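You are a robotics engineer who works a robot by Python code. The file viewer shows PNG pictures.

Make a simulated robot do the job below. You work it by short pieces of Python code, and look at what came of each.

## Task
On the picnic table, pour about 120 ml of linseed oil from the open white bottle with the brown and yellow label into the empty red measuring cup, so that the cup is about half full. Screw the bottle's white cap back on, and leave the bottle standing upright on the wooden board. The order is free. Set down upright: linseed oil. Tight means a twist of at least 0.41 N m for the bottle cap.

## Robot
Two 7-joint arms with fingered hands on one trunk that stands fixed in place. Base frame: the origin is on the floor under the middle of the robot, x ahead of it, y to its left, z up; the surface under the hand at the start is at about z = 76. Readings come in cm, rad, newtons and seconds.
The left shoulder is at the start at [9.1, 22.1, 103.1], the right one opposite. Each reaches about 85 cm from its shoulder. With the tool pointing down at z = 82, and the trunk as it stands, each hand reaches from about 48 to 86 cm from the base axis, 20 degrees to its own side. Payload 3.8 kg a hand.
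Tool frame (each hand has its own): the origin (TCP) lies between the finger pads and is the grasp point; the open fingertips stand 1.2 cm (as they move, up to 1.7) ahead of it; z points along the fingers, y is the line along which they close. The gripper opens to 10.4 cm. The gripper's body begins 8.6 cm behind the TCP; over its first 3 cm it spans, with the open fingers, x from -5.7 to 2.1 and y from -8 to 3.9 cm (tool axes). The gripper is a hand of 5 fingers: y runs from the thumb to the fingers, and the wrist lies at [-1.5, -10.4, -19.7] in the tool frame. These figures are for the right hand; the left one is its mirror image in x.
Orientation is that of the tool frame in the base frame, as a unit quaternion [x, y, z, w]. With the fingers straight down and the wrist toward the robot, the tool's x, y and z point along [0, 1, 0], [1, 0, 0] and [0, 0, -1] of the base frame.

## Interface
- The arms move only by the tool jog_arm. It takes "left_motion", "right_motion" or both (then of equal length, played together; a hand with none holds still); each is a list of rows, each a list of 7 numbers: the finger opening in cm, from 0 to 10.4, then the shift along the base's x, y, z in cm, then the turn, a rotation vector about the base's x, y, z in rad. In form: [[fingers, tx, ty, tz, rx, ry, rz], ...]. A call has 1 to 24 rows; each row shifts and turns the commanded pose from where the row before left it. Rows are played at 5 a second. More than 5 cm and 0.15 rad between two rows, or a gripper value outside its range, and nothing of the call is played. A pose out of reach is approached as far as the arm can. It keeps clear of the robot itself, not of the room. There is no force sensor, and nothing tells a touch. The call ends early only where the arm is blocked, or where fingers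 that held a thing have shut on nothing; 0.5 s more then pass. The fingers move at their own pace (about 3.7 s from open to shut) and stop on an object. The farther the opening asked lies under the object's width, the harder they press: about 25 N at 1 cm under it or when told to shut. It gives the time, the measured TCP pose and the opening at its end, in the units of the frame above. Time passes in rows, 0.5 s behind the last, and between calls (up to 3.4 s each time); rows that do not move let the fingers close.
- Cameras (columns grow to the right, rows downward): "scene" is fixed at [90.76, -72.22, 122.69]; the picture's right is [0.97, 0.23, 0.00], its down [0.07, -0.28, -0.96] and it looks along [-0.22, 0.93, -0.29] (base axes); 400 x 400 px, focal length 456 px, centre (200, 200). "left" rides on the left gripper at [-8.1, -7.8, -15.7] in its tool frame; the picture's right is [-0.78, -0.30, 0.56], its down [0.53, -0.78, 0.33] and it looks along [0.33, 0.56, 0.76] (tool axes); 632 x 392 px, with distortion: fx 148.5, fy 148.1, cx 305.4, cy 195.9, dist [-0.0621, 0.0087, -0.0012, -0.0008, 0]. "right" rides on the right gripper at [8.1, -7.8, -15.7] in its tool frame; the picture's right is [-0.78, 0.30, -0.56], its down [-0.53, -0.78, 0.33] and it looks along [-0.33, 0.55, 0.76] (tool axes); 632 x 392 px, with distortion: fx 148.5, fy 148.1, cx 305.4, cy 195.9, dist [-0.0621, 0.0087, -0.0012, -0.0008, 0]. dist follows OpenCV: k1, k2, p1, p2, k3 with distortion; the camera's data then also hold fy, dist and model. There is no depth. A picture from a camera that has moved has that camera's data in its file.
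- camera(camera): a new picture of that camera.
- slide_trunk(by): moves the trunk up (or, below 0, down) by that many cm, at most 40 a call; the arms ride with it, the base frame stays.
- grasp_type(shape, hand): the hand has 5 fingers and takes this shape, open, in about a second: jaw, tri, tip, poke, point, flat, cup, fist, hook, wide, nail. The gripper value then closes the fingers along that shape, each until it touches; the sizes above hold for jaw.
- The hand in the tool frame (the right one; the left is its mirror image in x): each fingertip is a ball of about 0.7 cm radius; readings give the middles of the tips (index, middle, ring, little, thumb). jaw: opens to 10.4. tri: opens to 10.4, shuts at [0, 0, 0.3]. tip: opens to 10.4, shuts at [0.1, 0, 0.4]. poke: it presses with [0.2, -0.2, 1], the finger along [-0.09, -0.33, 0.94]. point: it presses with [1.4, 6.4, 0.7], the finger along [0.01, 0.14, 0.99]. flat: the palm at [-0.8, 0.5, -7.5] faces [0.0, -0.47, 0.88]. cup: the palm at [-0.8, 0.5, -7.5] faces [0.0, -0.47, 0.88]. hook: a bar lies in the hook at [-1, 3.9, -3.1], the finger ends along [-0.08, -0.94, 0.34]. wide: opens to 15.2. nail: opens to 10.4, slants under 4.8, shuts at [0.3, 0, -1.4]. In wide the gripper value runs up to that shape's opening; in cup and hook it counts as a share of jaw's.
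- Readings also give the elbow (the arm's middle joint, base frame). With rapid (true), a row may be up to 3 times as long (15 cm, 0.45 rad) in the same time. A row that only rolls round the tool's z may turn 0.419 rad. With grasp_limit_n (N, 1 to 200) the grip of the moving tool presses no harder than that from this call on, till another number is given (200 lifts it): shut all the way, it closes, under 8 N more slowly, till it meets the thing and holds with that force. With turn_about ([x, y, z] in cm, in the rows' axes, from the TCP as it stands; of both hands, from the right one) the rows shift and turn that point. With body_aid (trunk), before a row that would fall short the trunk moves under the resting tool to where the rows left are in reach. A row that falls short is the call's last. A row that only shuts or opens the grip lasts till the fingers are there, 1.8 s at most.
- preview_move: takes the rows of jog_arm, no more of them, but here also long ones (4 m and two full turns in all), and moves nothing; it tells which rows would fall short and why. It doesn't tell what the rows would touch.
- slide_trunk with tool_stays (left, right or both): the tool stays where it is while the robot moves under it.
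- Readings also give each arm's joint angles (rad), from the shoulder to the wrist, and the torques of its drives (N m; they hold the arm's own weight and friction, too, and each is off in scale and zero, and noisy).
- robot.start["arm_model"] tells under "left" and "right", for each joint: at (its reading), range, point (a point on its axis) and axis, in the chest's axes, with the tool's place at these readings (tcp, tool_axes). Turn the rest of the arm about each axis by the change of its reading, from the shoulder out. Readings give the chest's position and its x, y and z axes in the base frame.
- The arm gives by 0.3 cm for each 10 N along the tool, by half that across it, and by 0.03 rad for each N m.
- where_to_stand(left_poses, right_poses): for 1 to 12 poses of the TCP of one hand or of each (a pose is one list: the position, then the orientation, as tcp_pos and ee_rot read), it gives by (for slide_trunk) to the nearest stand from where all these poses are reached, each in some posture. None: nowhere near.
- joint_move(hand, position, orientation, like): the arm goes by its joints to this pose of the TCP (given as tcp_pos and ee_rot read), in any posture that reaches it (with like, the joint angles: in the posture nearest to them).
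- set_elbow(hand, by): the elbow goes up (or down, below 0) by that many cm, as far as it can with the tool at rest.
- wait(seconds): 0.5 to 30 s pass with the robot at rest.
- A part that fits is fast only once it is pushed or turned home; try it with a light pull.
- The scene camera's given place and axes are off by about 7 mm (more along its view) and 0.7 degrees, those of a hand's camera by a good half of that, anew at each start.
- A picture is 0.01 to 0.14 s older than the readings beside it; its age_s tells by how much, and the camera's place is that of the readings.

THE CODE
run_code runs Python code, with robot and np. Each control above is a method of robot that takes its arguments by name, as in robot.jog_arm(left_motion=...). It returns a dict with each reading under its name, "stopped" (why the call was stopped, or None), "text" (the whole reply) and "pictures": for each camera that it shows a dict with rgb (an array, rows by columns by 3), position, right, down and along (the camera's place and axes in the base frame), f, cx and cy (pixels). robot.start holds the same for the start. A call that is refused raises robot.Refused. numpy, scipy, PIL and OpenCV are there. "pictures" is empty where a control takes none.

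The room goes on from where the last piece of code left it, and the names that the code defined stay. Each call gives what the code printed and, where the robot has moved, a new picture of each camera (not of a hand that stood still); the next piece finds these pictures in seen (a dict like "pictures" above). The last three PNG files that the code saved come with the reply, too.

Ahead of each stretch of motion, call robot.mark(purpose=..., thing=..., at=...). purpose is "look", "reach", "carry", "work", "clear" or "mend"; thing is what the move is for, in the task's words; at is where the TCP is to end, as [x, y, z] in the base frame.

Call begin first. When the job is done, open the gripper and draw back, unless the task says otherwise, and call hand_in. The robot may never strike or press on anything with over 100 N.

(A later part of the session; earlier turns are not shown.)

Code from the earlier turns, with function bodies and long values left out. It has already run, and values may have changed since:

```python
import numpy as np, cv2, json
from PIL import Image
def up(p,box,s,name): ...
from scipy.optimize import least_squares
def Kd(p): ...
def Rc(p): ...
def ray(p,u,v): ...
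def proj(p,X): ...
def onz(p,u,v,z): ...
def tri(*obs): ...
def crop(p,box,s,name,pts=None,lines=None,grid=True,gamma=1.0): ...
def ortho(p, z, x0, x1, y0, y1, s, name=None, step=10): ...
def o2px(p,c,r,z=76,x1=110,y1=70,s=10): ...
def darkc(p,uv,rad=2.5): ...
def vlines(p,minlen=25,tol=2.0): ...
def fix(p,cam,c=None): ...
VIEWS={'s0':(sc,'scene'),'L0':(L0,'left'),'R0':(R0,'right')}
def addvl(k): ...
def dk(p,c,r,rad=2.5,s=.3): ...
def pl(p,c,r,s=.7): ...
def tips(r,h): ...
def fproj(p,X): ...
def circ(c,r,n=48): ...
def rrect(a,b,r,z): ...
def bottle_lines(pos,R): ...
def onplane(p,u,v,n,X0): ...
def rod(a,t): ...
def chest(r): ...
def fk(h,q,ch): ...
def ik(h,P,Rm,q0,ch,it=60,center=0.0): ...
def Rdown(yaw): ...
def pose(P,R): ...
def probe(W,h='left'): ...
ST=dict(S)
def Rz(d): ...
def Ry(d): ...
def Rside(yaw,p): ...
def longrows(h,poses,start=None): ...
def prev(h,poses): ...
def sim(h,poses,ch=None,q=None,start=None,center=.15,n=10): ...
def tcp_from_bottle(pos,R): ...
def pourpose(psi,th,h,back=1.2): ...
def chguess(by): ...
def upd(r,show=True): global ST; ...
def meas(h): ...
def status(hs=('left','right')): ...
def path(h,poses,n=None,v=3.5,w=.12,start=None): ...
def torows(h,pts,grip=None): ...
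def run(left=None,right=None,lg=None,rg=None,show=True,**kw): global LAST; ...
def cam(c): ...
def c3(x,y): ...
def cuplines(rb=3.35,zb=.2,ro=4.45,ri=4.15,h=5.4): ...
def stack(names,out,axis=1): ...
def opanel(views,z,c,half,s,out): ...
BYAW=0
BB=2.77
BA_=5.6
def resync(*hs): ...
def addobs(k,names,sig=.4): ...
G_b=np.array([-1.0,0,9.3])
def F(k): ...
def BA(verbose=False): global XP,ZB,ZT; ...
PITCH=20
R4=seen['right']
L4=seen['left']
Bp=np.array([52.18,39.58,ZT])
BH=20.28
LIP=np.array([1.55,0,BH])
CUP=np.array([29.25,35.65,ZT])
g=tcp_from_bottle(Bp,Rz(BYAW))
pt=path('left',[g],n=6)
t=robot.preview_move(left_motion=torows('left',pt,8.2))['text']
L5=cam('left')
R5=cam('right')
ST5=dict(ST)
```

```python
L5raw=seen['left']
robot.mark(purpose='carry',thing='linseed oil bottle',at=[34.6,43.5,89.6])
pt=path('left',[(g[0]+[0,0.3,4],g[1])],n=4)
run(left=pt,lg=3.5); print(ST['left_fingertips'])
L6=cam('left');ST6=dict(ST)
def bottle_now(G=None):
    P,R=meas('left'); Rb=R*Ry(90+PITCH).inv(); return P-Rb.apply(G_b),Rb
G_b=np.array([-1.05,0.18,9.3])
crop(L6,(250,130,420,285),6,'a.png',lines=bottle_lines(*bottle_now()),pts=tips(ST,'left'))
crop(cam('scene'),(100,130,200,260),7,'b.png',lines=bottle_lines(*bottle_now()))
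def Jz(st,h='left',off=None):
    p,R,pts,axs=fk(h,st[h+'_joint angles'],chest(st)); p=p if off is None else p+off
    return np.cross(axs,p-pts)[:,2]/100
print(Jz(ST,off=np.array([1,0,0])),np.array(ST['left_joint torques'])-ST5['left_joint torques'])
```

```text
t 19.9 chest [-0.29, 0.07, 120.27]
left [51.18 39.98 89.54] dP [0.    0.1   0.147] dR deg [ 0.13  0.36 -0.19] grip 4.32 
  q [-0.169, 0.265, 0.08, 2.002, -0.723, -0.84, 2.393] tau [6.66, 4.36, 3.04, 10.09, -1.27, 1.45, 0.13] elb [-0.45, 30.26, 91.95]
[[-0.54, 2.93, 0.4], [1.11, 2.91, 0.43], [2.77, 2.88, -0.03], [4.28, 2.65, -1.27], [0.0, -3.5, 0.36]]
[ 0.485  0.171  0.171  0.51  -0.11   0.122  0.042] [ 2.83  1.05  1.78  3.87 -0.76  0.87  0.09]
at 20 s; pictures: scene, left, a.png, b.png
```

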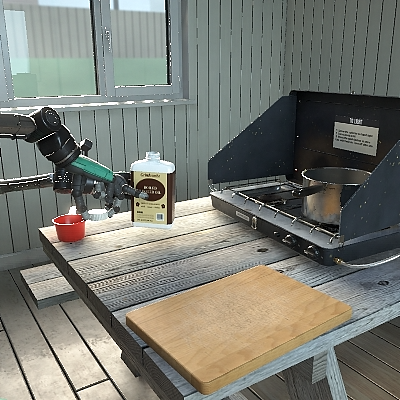

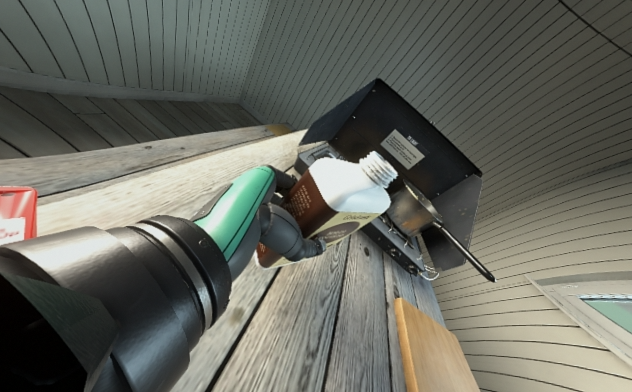

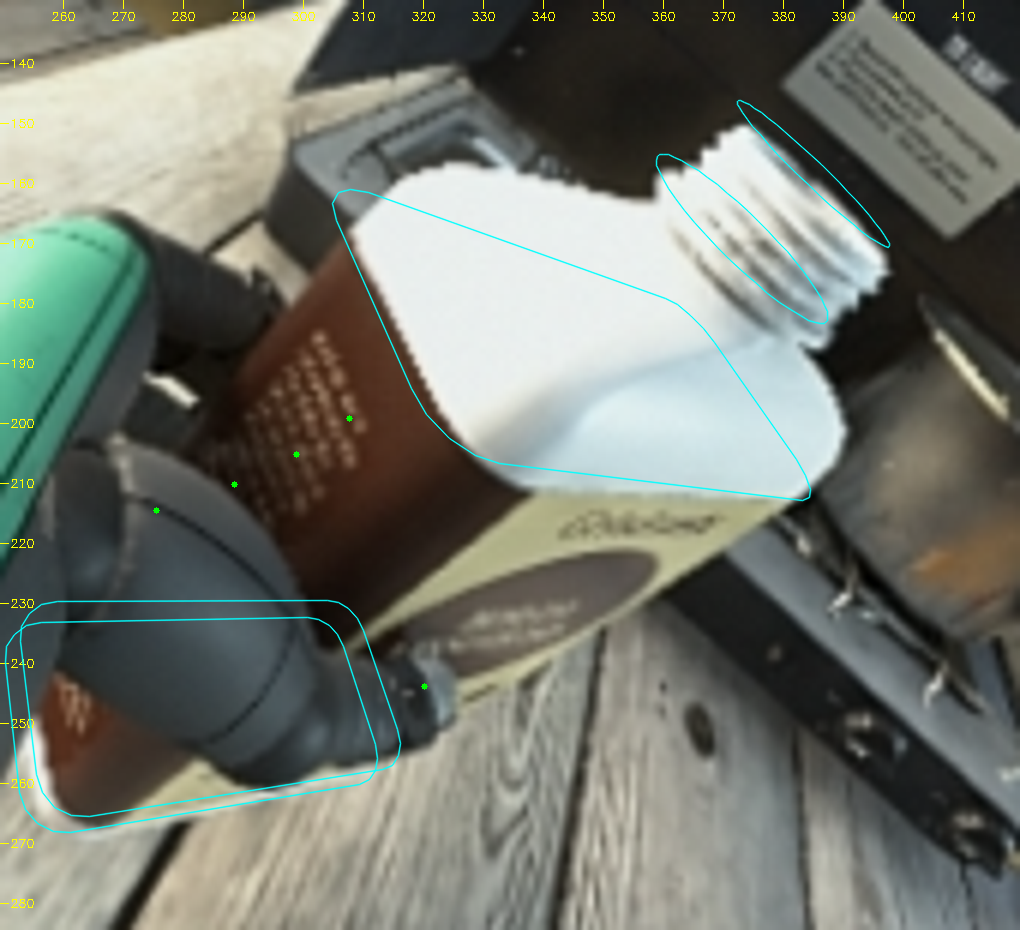

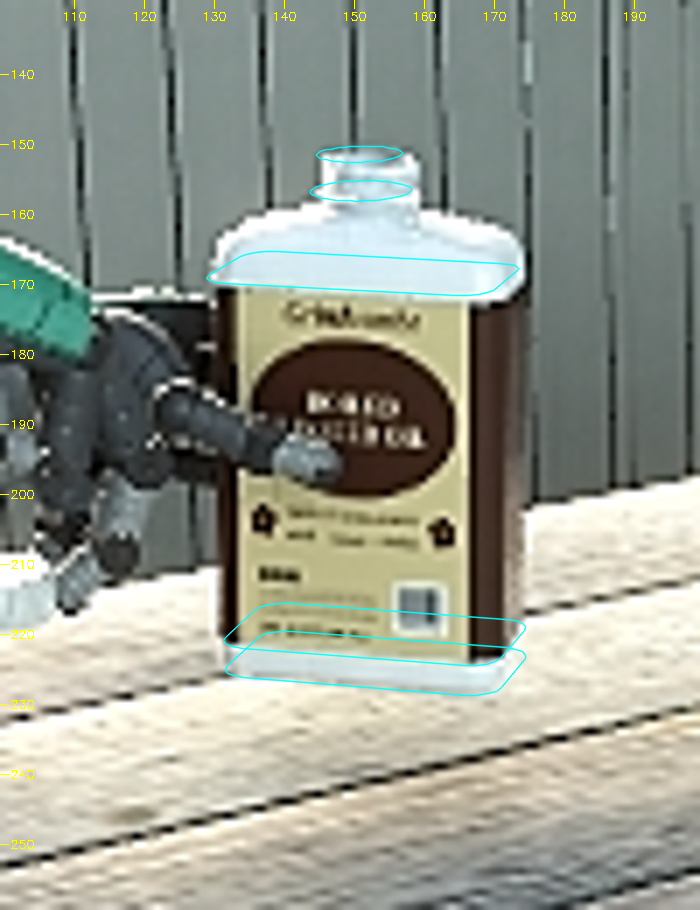

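```python
def bsurf():
    pts=[]
    for z in np.arange(0,16.6,.5):
        r=rrect(BA_,BB,1.1,z); pts+=[r,(r[1:]+r[:-1])/2]
    for z,a,b in ((17,5.3,2.65),(17.5,4.4,2.4),(18,3,2)): pts.append(rrect(a,b,1.1,z))
    for z in (18.7,19.5,20.28): pts.append(circ([0,0,z],1.8,16))
    return np.concatenate(pts)
BS=bsurf()
hd=np.array([np.cos(np.radians(112)),np.sin(np.radians(112)),0]);hn=np.array([-hd[1],hd[0],0])
CS=np.concatenate([circ(CUP+[0,0,z],r,40) for z,r in ((5.45,4.6),(4,4.2),(2.5,4),(1,3.8))]+[[CUP+hd*d+hn*w+[0,0,5.5+.08*(d-4.5)] for d in np.arange(4.5,12.5,.7) for w in (-1.1,0,1.1)]])
from scipy.spatial import cKDTree
CT=cKDTree(CS)
def clear(pos,R):
    X=pos+R.apply(BS); return X[:,2].min()-ZT,CT.query(X)[0].min()
PSI=-125;BACK=1.3
def hmin(th):
    for h in np.arange(26,6,-.05):
        if min(clear(*pourpose(PSI,th,h,BACK)))<1.4: return h
THS=np.array([0,10,20,30,40,50,55,60,65,70,75,80,85,90,95,100]);HS=np.array([hmin(t) for t in THS]);print(HS)
def pp(th,back=None): return tcp_from_bottle(*pourpose(PSI,th,np.interp(th,THS,HS),BACK if back is None else back))
PITCH=18.8;G_b=np.array([-1.1,0.2,9.35])
way=[tcp_from_bottle([47,44.5,ZT+4.5],Rz(-60)),tcp_from_bottle([40.5,45.5,ZT+4],Rz(-112)*Ry(12)),pp(40),pp(54)]
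pt=path('left',way,n=24)
rows=np.array(torows('left',pt)); print(np.linalg.norm(rows[:,1:4],axis=1).max(),np.linalg.norm(rows[:,4:],axis=1).max())
def b_from_tcp(P,R): Rb=R*Ry(90+PITCH).inv(); return P-Rb.apply(G_b),Rb
for P,R in pt:
    b=b_from_tcp(P,R); print(np.round(P,1),'tilt %.0f'%np.degrees(np.arccos(b[1].apply([0,0,1])[2])),np.round(clear(*b),1),np.round(b[0]+b[1].apply(LIP)-CUP,1),'wrist',np.round(P+R.apply([1.5,-10.4,-19.7])))
print(robot.preview_move(left_motion=torows('left',pt))['text'])
prev('left',pt[1::2]+[pp(t) for t in (60,70,80,90,100)])
```

```text
[26.   26.   26.   22.   19.5  17.5  16.3  15.   13.6  12.4  11.95 11.55 11.2  10.8  10.25  9.7 ]
1.576175854180268 0.13823992141451297
[51.1 40.1 89.4] tilt 1 [ 3.8 12.8] [24.7  4.2 24.2] wrist [32. 30. 95.]
[50.8 40.8 89.5] tilt 1 [ 3.9 12.5] [24.4  4.6 24.3] wrist [31. 32. 95.]
[50.4 41.8 89.6] tilt 1 [ 4.1 12.3] [23.8  5.3 24.4] wrist [29. 36. 95.]
[49.9 42.8 89.7] tilt 1 [ 4.2 12.3] [23.2  6.  24.5] wrist [28. 40. 95.]
[49.4 43.6 89.8] tilt 0 [ 4.3 12.3] [22.4  6.6 24.6] wrist [28. 43. 95.]
[48.8 44.4 89.9] tilt 0 [ 4.4 12.4] [21.6  7.  24.7] wrist [27. 47. 95.]
[48.2 44.9 89.9] tilt 0 [ 4.4 12.6] [20.8  7.3 24.7] wrist [27. 50. 95.]
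[47.6 45.3 89.9] tilt 0 [ 4.5 12.7] [19.9  7.5 24.8] wrist [27. 53. 95.]
[46.9 45.5 89.9] tilt 0 [ 4.5 12.7] [18.9  7.6 24.8] wrist [28. 56. 95.]
[46.2 45.5 89.9] tilt 0 [ 4.5 12. ] [17.9  7.4 24.8] wrist [29. 58. 95.]
[45.5 45.5 89.9] tilt 0 [ 4.4 10.8] [16.9  7.2 24.7] wrist [30. 61. 95.]
[44.7 45.4 89.9] tilt 1 [4.3 9.3] [15.8  7.  24.7] wrist [31. 62. 95.]
[43.8 45.2 89.8] tilt 2 [4.2 7.8] [14.6  6.6 24.6] wrist [33. 64. 95.]
[42.9 45.1 89.7] tilt 3 [3.9 6.4] [13.3  6.2 24.4] wrist [34. 65. 96.]
[42.  44.9 89.6] tilt 6 [3.6 5.3] [11.8  5.6 24.1] wrist [36. 65. 96.]
[41.  44.7 89.5] tilt 9 [3.1 4.5] [10.3  5.  23.8] wrist [37. 65. 97.]
[40.  44.6 89.4] tilt 14 [2.7 3.9] [ 8.5  4.3 23.3] wrist [37. 65. 99.]
[38.6 44.4 89.3] tilt 19 [2.2 3.3] [ 6.2  3.4 22.7] wrist [ 37.  64. 100.]
[37.  44.2 89.2] tilt 26 [1.8 2.7] [ 3.8  2.5 21.8] wrist [ 36.  62. 102.]
[35.8 44.1 89.1] tilt 33 [1.5 2.5] [ 1.8  1.7 20.6] wrist [ 35.  61. 104.]
[35.4 44.  88.9] tilt 41 [1.4 2.5] [ 0.7  1.  19.3] wrist [ 33.  59. 105.]
[35.6 44.5 88.6] tilt 48 [1.3 2.8] [ 0.5  0.8 17.9] wrist [ 32.  58. 106.]
[36.  45.  88.4] tilt 53 [1.3 2.9] [ 0.6  1.  16.9] wrist [ 32.  57. 107.]
[36.1 45.1 88.4] tilt 54 [1.3 3. ] [ 0.7  1.1 16.5] wrist [ 32.  57. 107.]
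every row is in reach
left fingertips at the last pose, as now bent (base frame): [[38.1, 42.9, 88.1], [39.0, 44.2, 87.6], [40.0, 45.7, 87.5], [40.9, 47.2, 88.2], [33.2, 47.1, 88.0]]
every row is in reach
left fingertips at the last pose, as now bent (base frame): [[38.2, 43.1, 89.6], [39.1, 44.4, 90.4], [39.8, 45.4, 91.6], [40.1, 46.1, 93.4], [33.2, 47.2, 90.0]]
at 20 s; pictures: scene
```

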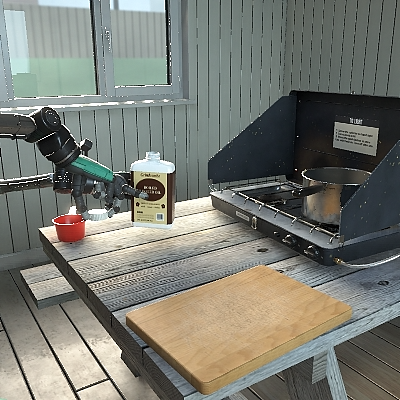

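```python
robot.mark(purpose='carry',thing='linseed oil bottle',at=list(map(float,pt[-1][0])))
run(left=pt,lg=3.5); print(ST['left_fingertips'])
L7=cam('left');R7=cam('right');s7=cam('scene');ST7=dict(ST)
crop(L7,(250,120,480,300),5,'a.png',lines=bottle_lines(*bottle_now())+cuplines())
crop(s7,(20,130,160,260),7,'b.png',lines=bottle_lines(*bottle_now()))
crop(R7,(0,0,260,180),4,'c.png',lines=bottle_lines(*bottle_now())+cuplines())
```

```text
t 25.1 chest [-0.42, 0.0, 120.29]
left [36.16 45.36 88.38] dP [0.035 0.24  0.027] dR deg [ 0.12 -0.04 -0.22] grip 4.29 
  q [0.093, 1.854, -0.674, 1.639, -0.333, 0.808, 1.855] tau [6.57, 10.45, 6.57, -2.88, 1.06, 0.55, 0.06] elb [5.82, 50.74, 126.33]
[[-0.55, 3.0, 0.4], [1.25, 2.95, 0.47], [2.79, 2.84, -0.08], [4.25, 2.57, -1.14], [-0.08, -3.5, 0.29]]
at 26 s; pictures: scene, left, a.png, b.png, c.png
```

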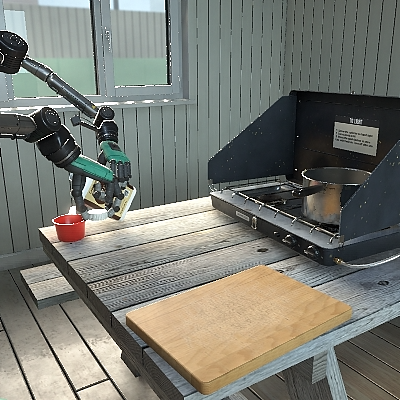

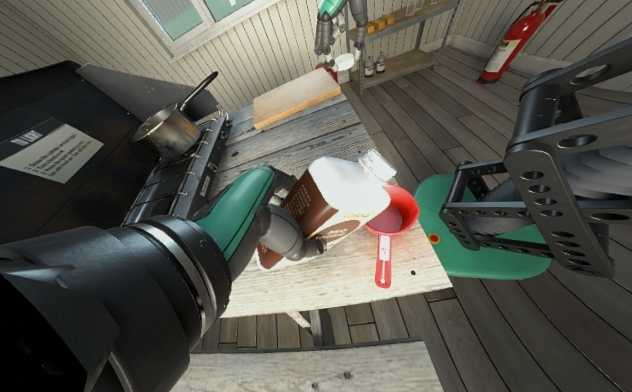

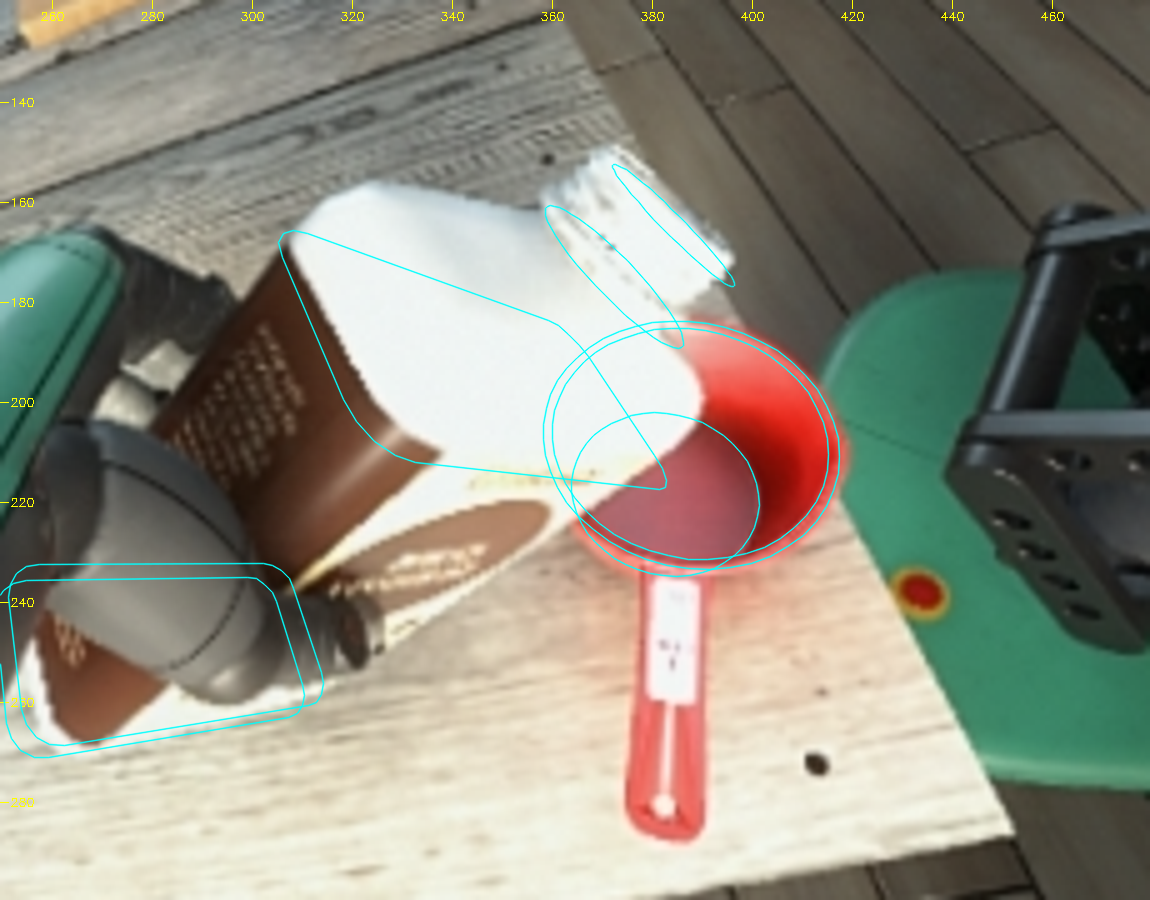

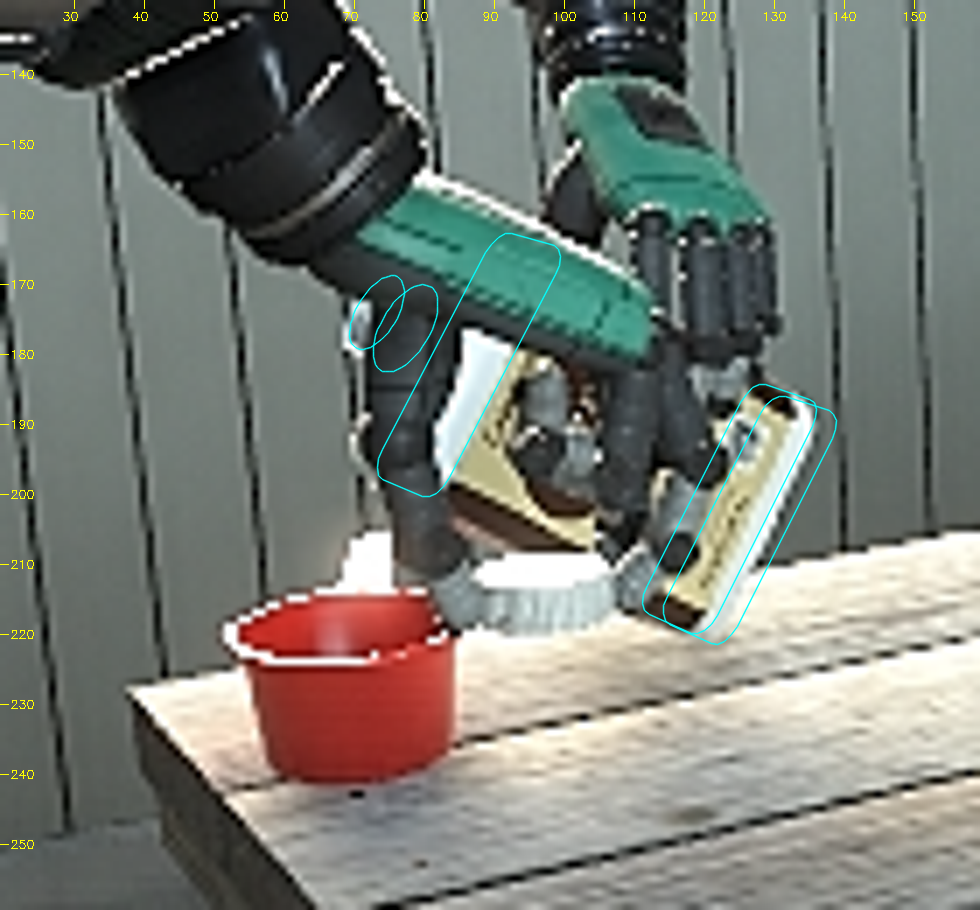

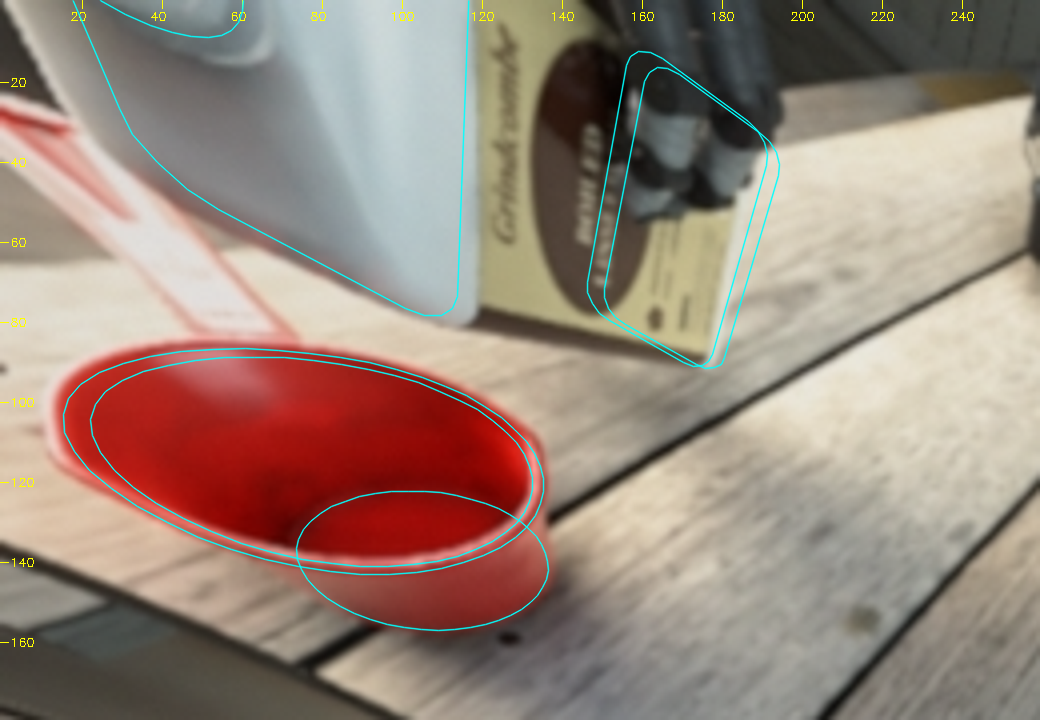

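```python
G_b=np.array([-1.1,-0.05,9.3]);PITCH=19.2
REF_R=R7['rgb'].astype(float)
def rin(z): return 3.40+0.12*z
def vol(z): 
    h=z-0.18; a,b=rin(.18),rin(z); return np.pi*h*(a*a+a*b+b*b)/3
def polymask(p,X):
    m=np.zeros(p['rgb'].shape[:2],np.uint8); cv2.fillPoly(m,[np.round(proj(p,X)).astype(np.int32)],1); return m>0
MR=polymask(R7,circ(CUP+[0,0,5.5],3.8))
def change(p):
    a=cv2.GaussianBlur(p['rgb'].astype(float),(0,0),1);b=cv2.GaussianBlur(REF_R,(0,0),1)
    d=(a[...,1]/(a[...,0]+10)-b[...,1]/(b[...,0]+10))[MR]; return int((d>.1).sum())
TH=54;HIST=[]
def tilt(th,n=2):
    global TH
    run(left=[pp(t) for t in np.linspace(TH,th,n+1)[1:]],lg=3.5,show=False); TH=th
def look():
    p=cam('right'); HIST.append((ST['time'],TH,p)); return p
def show():
    crop(HIST[-1][2],(0,0,200,170),6,'a.png'); crop(cam('left'),(330,120,480,270),6,'b.png'); crop(cam('scene'),(40,170,120,250),10,'c.png')
robot.mark(purpose='work',thing='pour linseed oil into the red measuring cup',at=list(map(float,pp(80)[0])))
for th,n in ((62,4),(65,2),(67.5,2),(70,2),(72,2),(74,2),(76,2),(78,2)):
    tilt(th,n); c=change(look()); print(th,ST['time'],c,ST['left_grip_width'])
    if c>8 or LAST.get('stopped'): break
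show();status(('left',))
```

```text
62 26.8 0 4.28
65 27.8 0 4.28
67.5 28.8 0 4.28
70 29.9 0 4.28
72 31.1 0 4.23
74 32.2 0 4.25
76 33.3 152 4.25
t 33.3 chest [-0.42, 0.01, 120.29]
left [36.46 46.15 87.83] dP [ 0.027  0.154 -0.048] dR deg [ 0.2   0.13 -0.01] grip 4.25 
  q [0.234, 2.011, -0.88, 1.941, -0.332, 0.328, 1.655] tau [6.42, 10.61, 5.91, -2.09, 0.44, -0.2, -0.05] elb [4.03, 49.55, 130.52]
at 34 s; pictures: scene, left, a.png, b.png, c.png
```

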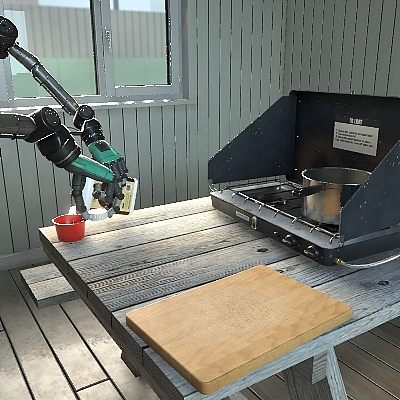

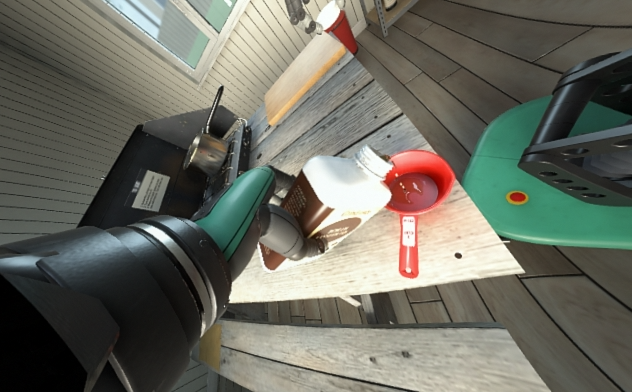

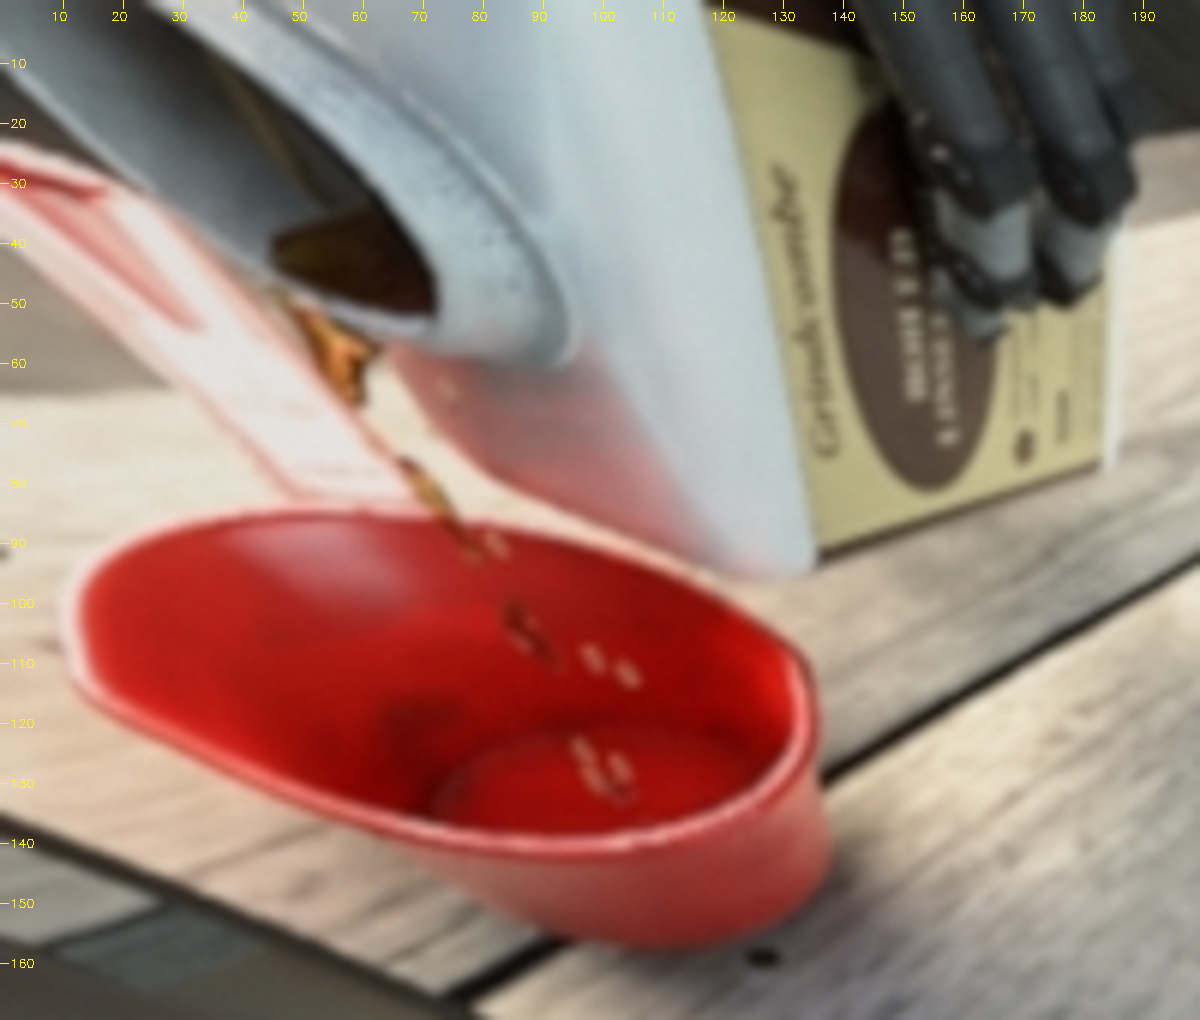

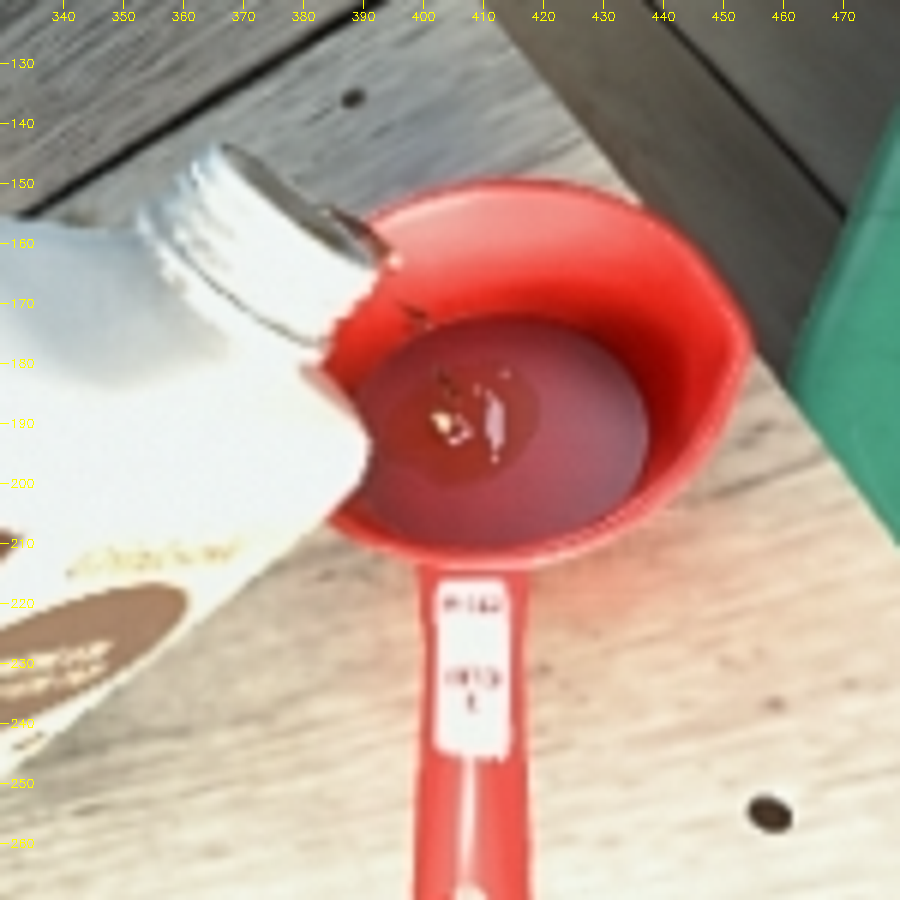

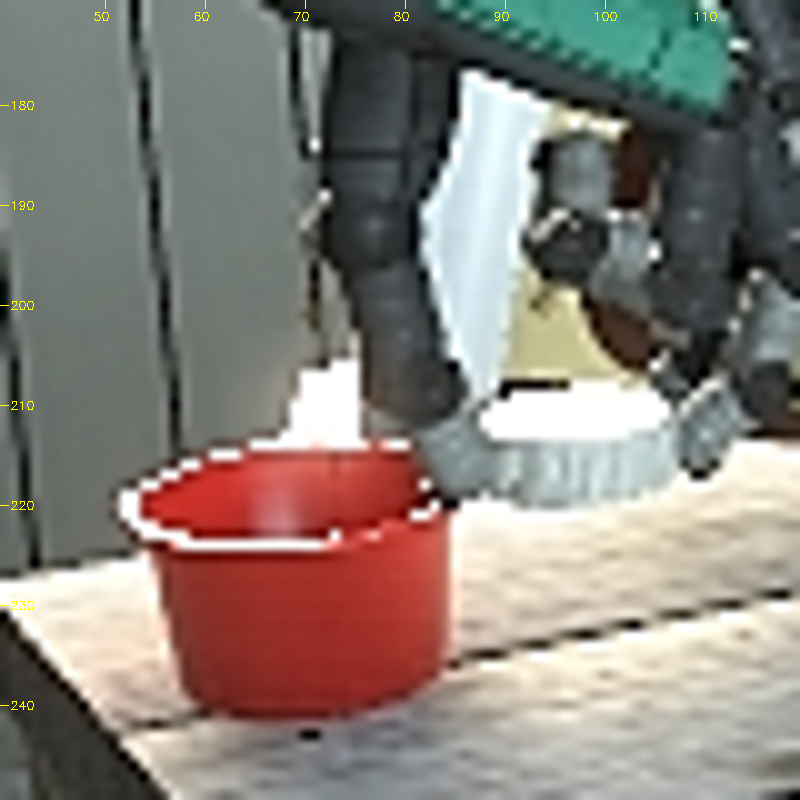

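```python
REF=HIST[-2][2]
def unwrap(p,a0,a1,na=120,zs=np.arange(5.5,-.5,-.025)):
    A,Z=np.meshgrid(np.radians(np.linspace(a0,a1,na)),zs); X=CUP+np.stack([rin(Z)*np.cos(A),rin(Z)*np.sin(A),Z],-1)
    uv=fproj(p,X.reshape(-1,3)).reshape(*A.shape,2).astype(np.float32)
    return cv2.remap(p['rgb'].astype(np.float32),uv[...,0],uv[...,1],cv2.INTER_LINEAR),zs
def wallpic(ps,name,a0=150,a1=60):
    ims=[]
    for p in ps:
        a,zs=unwrap(p,a0,a1); a=np.clip(a*[1.2,4,4],0,255).astype(np.uint8); a=cv2.resize(a,None,fx=2,fy=2)
        for z in range(6):
            y=int((5.5-z)/.025*2); cv2.line(a,(0,y),(14,y),(0,255,255)); cv2.putText(a,str(z),(16,y+4),0,.45,(0,255,255))
        ims.append(a)
    Image.fromarray(np.concatenate(ims,1)).save(name)
look(); tilt(78.5,2); look(); print(ST['time'])
crop(HIST[-1][2],(0,0,200,170),6,'a.png'); Lp=cam('left'); crop(Lp,(330,120,480,270),6,'b.png'); wallpic([REF]+[h[2] for h in HIST[-2:]],'c.png')
```

```text
39.1
at 40 s; pictures: scene, left, a.png, b.png, c.png
```

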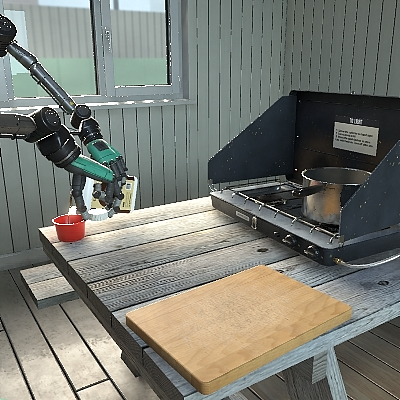

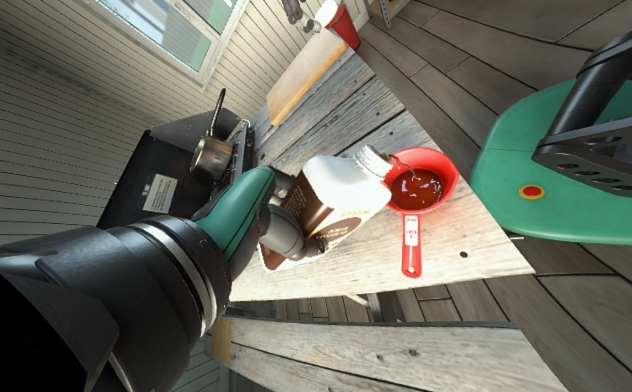

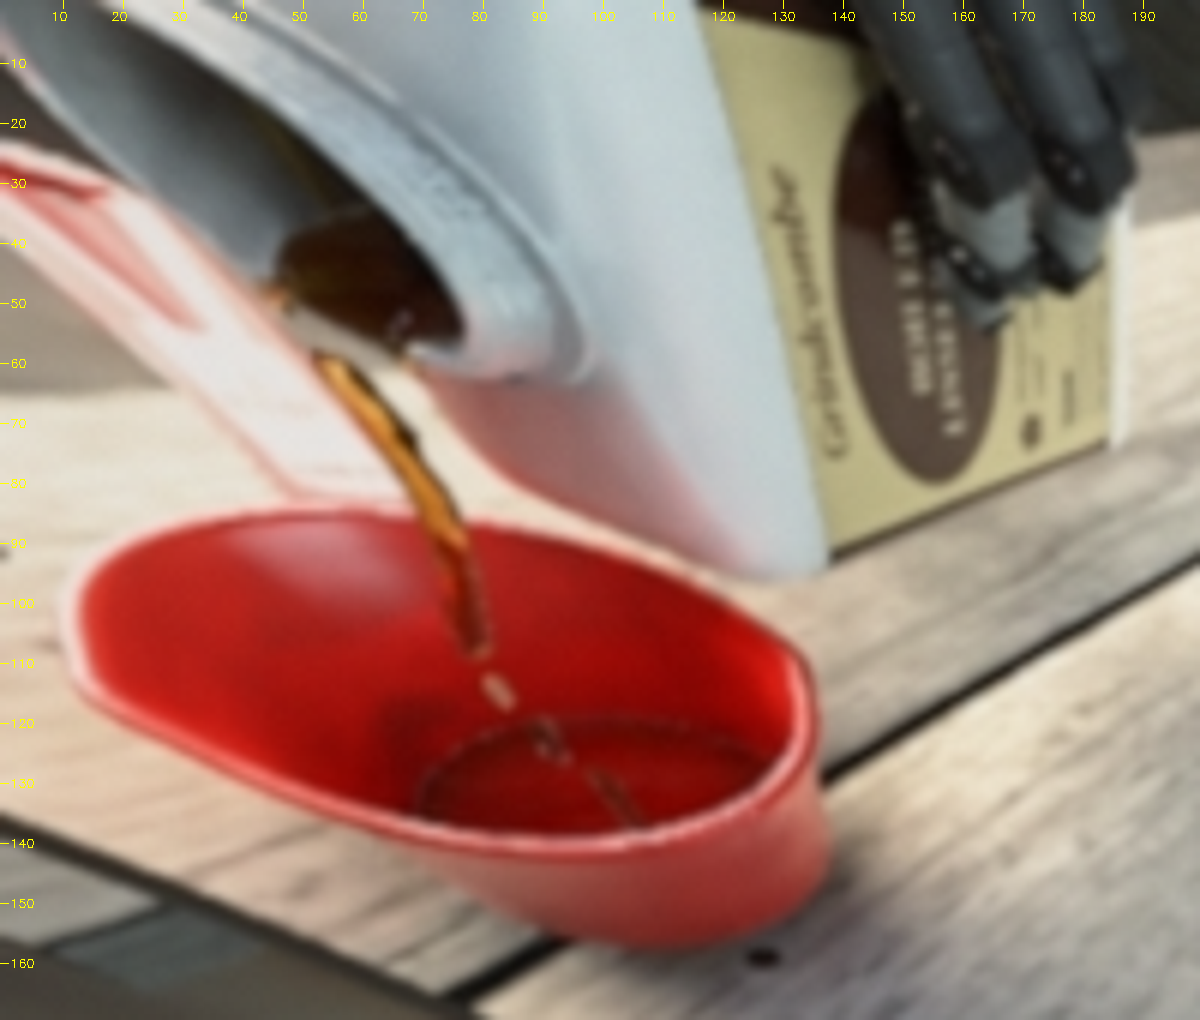

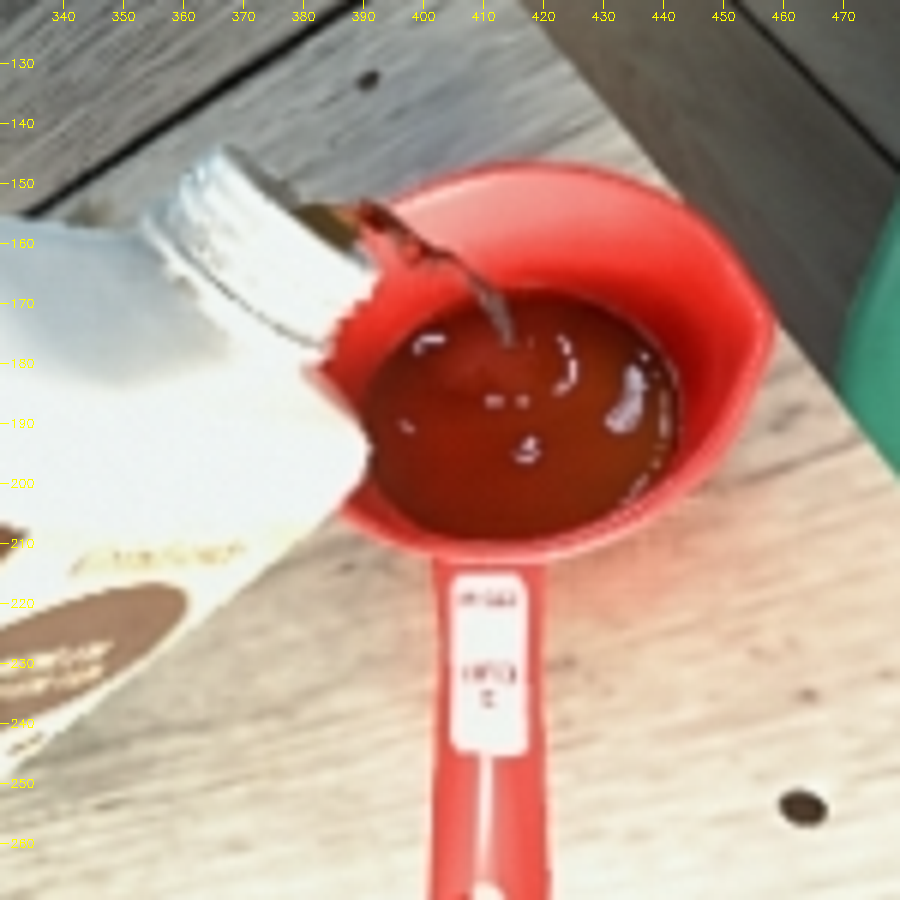

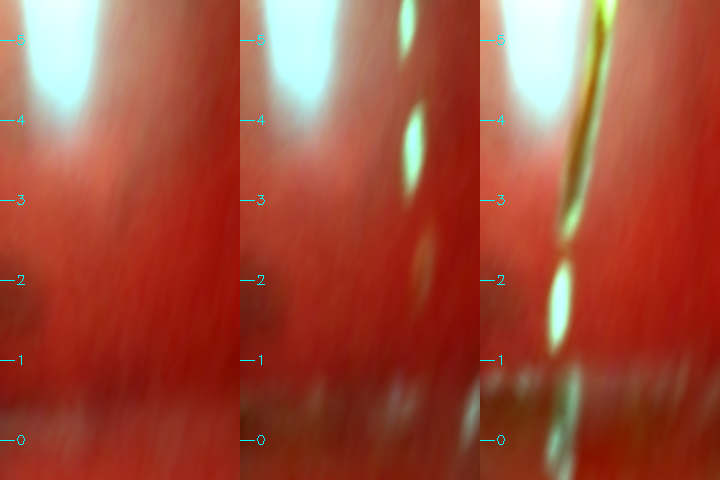

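```python
from scipy.ndimage import gaussian_filter1d
def levelL(p,a0=-125,a1=-45):
    a,zs=unwrap(p,a0,a1,40,np.arange(7.5,-1,-.025))
    r=np.median(a[...,0],1); d=-np.gradient(gaussian_filter1d(r,4)); ok=(zs<4.6)&(zs>-.5)
    zl=zs[ok][np.argmax(d[ok])]
    d2=np.gradient(gaussian_filter1d(np.median(a[...,0]-a[...,1],1),3)); ok=(zs>5)&(zs<7.3)
    return zl,zs[ok][np.argmax(d2[ok])]
def levelR(p):
    a,zs=unwrap(p,150,60);b,_=unwrap(REF,150,60)
    r=np.median(a[...,0]/b[...,0],1); d=-np.gradient(gaussian_filter1d(r,4)); ok=(zs<4.8)&(zs>0)
    return zs[ok][np.argmax(d[ok])]
print('prev',levelL(Lp),levelR(HIST[-1][2]))
G_b=np.array([-1.1,-0.55,9.3]);BACK=1.5
OBS=[]
def sample():
    r=robot.camera(camera='left');pl=fix(r['pictures']['left'],'left');pr=look()
    o=(r.get('time'),TH,*levelL(pl),levelR(pr)); OBS.append((o,pl,pr)); print([None if x is None else round(float(x),2) for x in o]); return o
sample(); tilt(80.5,3); sample()
crop(OBS[-1][2],(0,0,200,170),6,'a.png'); crop(OBS[-1][1],(330,120,480,270),6,'b.png',lines=cuplines(h=5.45)[1:2]+[circ(CUP+[0,0,OBS[-1][0][2]],rin(OBS[-1][0][2]))]); wallpic([REF]+[h[2] for h in HIST[-2:]],'c.png')
```

```text
prev (np.float64(0.4999999999999005), np.float64(6.09999999999998)) 0.6749999999999314
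[None, 78.5, 0.97, 6.1, 1.47]
[None, 80.5, 1.27, 6.12, 1.7]
at 45 s; pictures: scene, left, a.png, b.png, c.png
```

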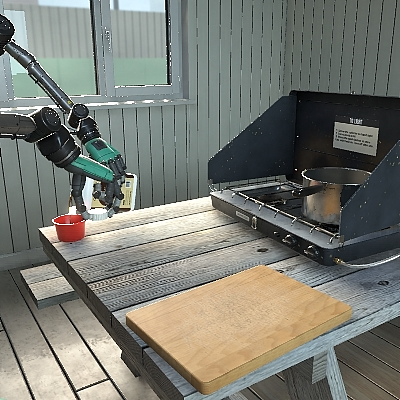

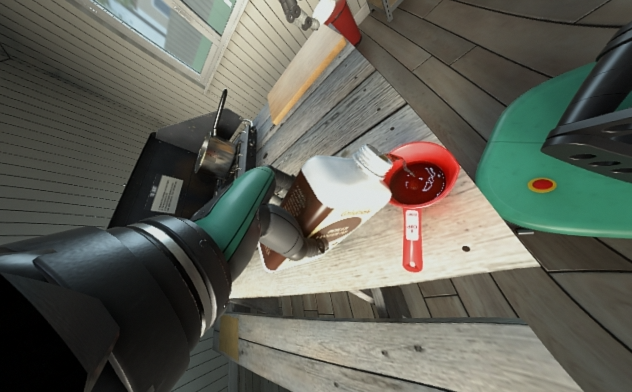

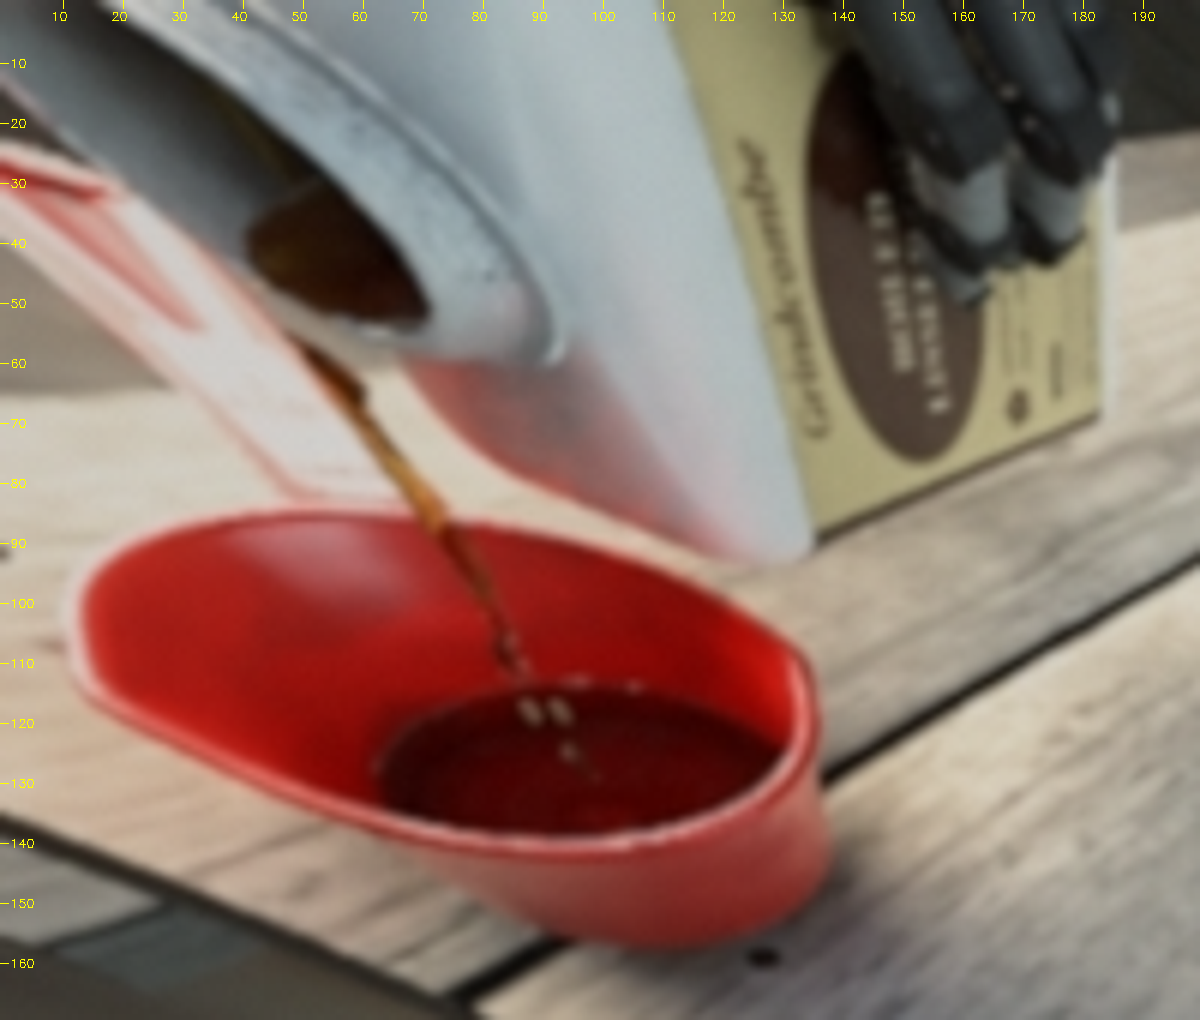

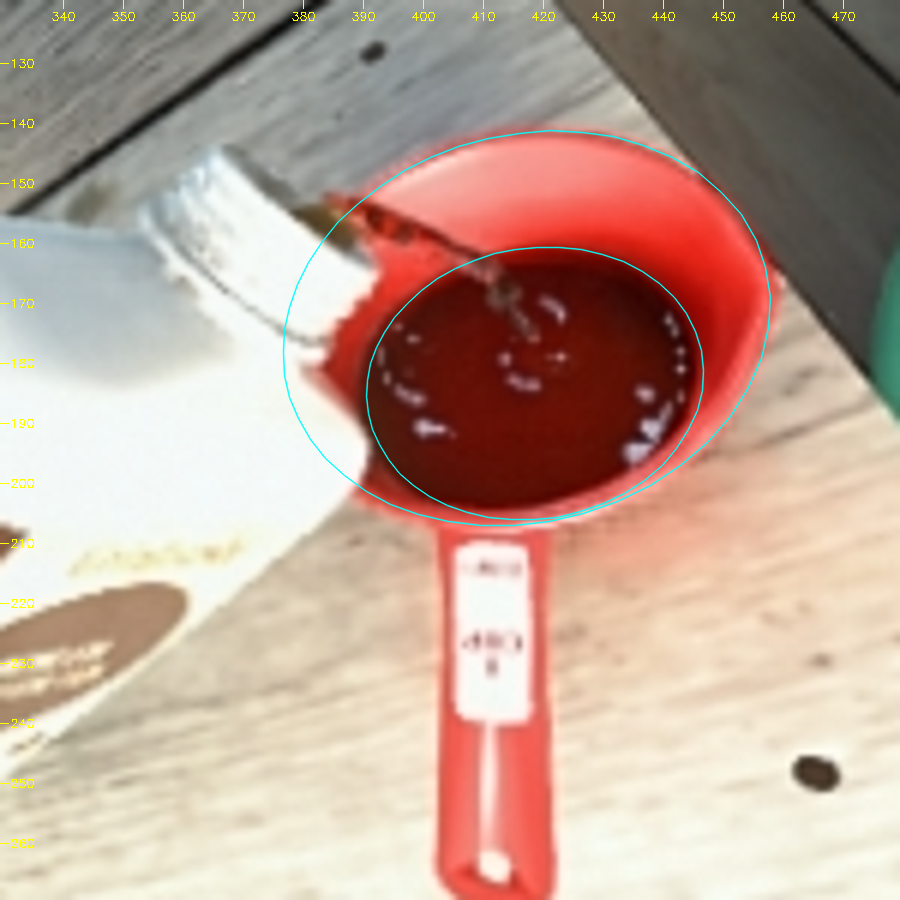

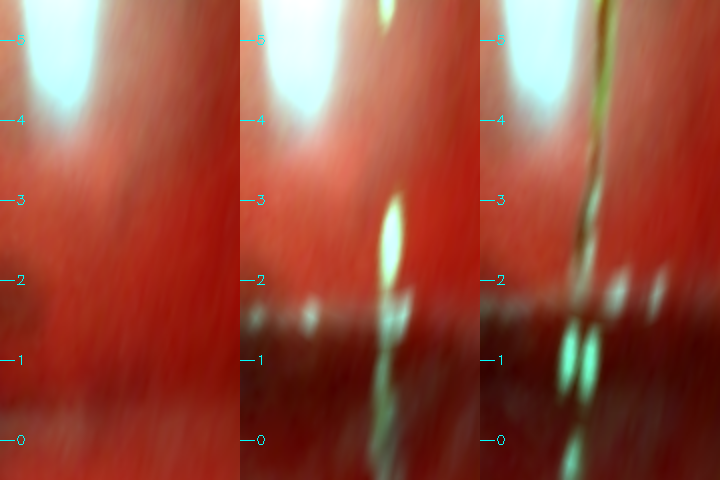

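```python
def edges(p,c,z,r0,r1,angs,fn,sign=1,sm=2.5):
    rs=np.arange(r0,r1,.02); out=[]; im=fn(p['rgb'].astype(np.float32)).astype(np.float32)
    for a in np.radians(angs):
        X=np.array([c[0],c[1],z])+np.stack([rs*np.cos(a),rs*np.sin(a),0*rs],1); uv=fproj(p,X).astype(np.float32)
        v=cv2.remap(im,uv[None,:,0],uv[None,:,1],cv2.INTER_CUBIC,borderMode=cv2.BORDER_REPLICATE)[0]
        out.append(uv[np.argmax(sign*np.gradient(gaussian_filter1d(v,sm)))])
    return np.array(out)
def polar(p,uv,z,c=None):
    X=np.array([onz(p,u,v,z) for u,v in uv]); return X[:,:2]
def cfit(XY,r=None):
    f=lambda x:np.linalg.norm(XY-x[:2],axis=1)-(x[2] if r is None else r)
    s=least_squares(f,np.r_[XY.mean(0)*.0+CUP[:2],4] if np.linalg.norm(XY.mean(0)-CUP[:2])<6 else np.r_[XY.mean(0),2],loss='cauchy',f_scale=.04); return s.x,np.median(abs(s.fun))
o=sample(); pl,pr=OBS[-1][1:]
G=lambda a:a[...,1]; RG=lambda a:a[...,0]-a[...,1]; Rr=lambda a:a[...,0]
ra=np.r_[np.arange(50,95,5),np.arange(132,178,5),np.arange(230,356,5)]
for h in (5.3,5.5):
  for n,p,an in (('R',pr,ra),('L',pl,ra[9:]),('R3',F('R3'),ra),('R1',F('R1'),np.r_[ra[:9],ra[-18:]]),('L0',F('L0'),ra)):
    print(h,n,cfit(polar(p,edges(p,CUP,ZT+h,4.2,4.9,an,RG,-1),ZT+h)))
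z0=o[4]-.25
for z in (z0-.3,z0,z0+.3):
    print('liq',round(z,2),'L',cfit(polar(pl,edges(pl,CUP,ZT+z0,3.2,4.0,np.arange(165,380,5),Rr),ZT+z)),'R',cfit(polar(pr,edges(pr,CUP,ZT+z0,3.2,4.2,np.arange(15,195,5),Rr),ZT+z)))
opanel([pl,pr],ZT+z0,CUP,6,50,'a.png');opanel([pl,pr],ZT+5.4,CUP,6,50,'b.png')
crop(F('s0'),(45,205,95,248),20,'c.png',lines=[circ(CUP+[0,0,z],rin(z)+.16) for z in (.2,2,4)]+[circ(CUP+[0,0,5.4],4.45)])
```

```text
[None, 80.5, 2.0, 6.12, 2.2]
5.3 R (array([29.228, 35.81 ,  4.621]), np.float64(0.037238765857195766))
5.3 L (array([29.436, 35.635,  4.557]), np.float64(0.029271182272976315))
5.3 R3 (array([29.241, 35.756,  4.629]), np.float64(0.01917146543169501))
5.3 R1 (array([29.223, 35.754,  4.622]), np.float64(0.0251248137250073))
5.3 L0 (array([29.313, 35.733,  4.636]), np.float64(0.060633142379797))
5.5 R (array([29.291, 35.613,  4.575]), np.float64(0.03003144384828982))
5.5 L (array([29.374, 35.688,  4.509]), np.float64(0.026306028434301076))
5.5 R3 (array([29.281, 35.704,  4.589]), np.float64(0.02235693156937657))
5.5 R1 (array([29.294, 35.677,  4.561]), np.float64(0.030096728489882985))
5.5 L0 (array([29.296, 35.761,  4.616]), np.float64(0.05983011828864626))
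liq 1.65 L (array([29.497, 35.627,  3.694]), np.float64(0.016097448682671267)) R (array([29.042, 36.112,  3.699]), np.float64(0.032141026276583995))
liq 1.95 L (array([29.428, 35.708,  3.65 ]), np.float64(0.015933567790119785)) R (array([29.133, 35.878,  3.663]), np.float64(0.0318305530283749))
liq 2.25 L (array([29.36 , 35.79 ,  3.606]), np.float64(0.015769359101848845)) R (array([29.225, 35.644,  3.627]), np.float64(0.03152108093302464))
at 49 s; pictures: a.png, b.png, c.png
```

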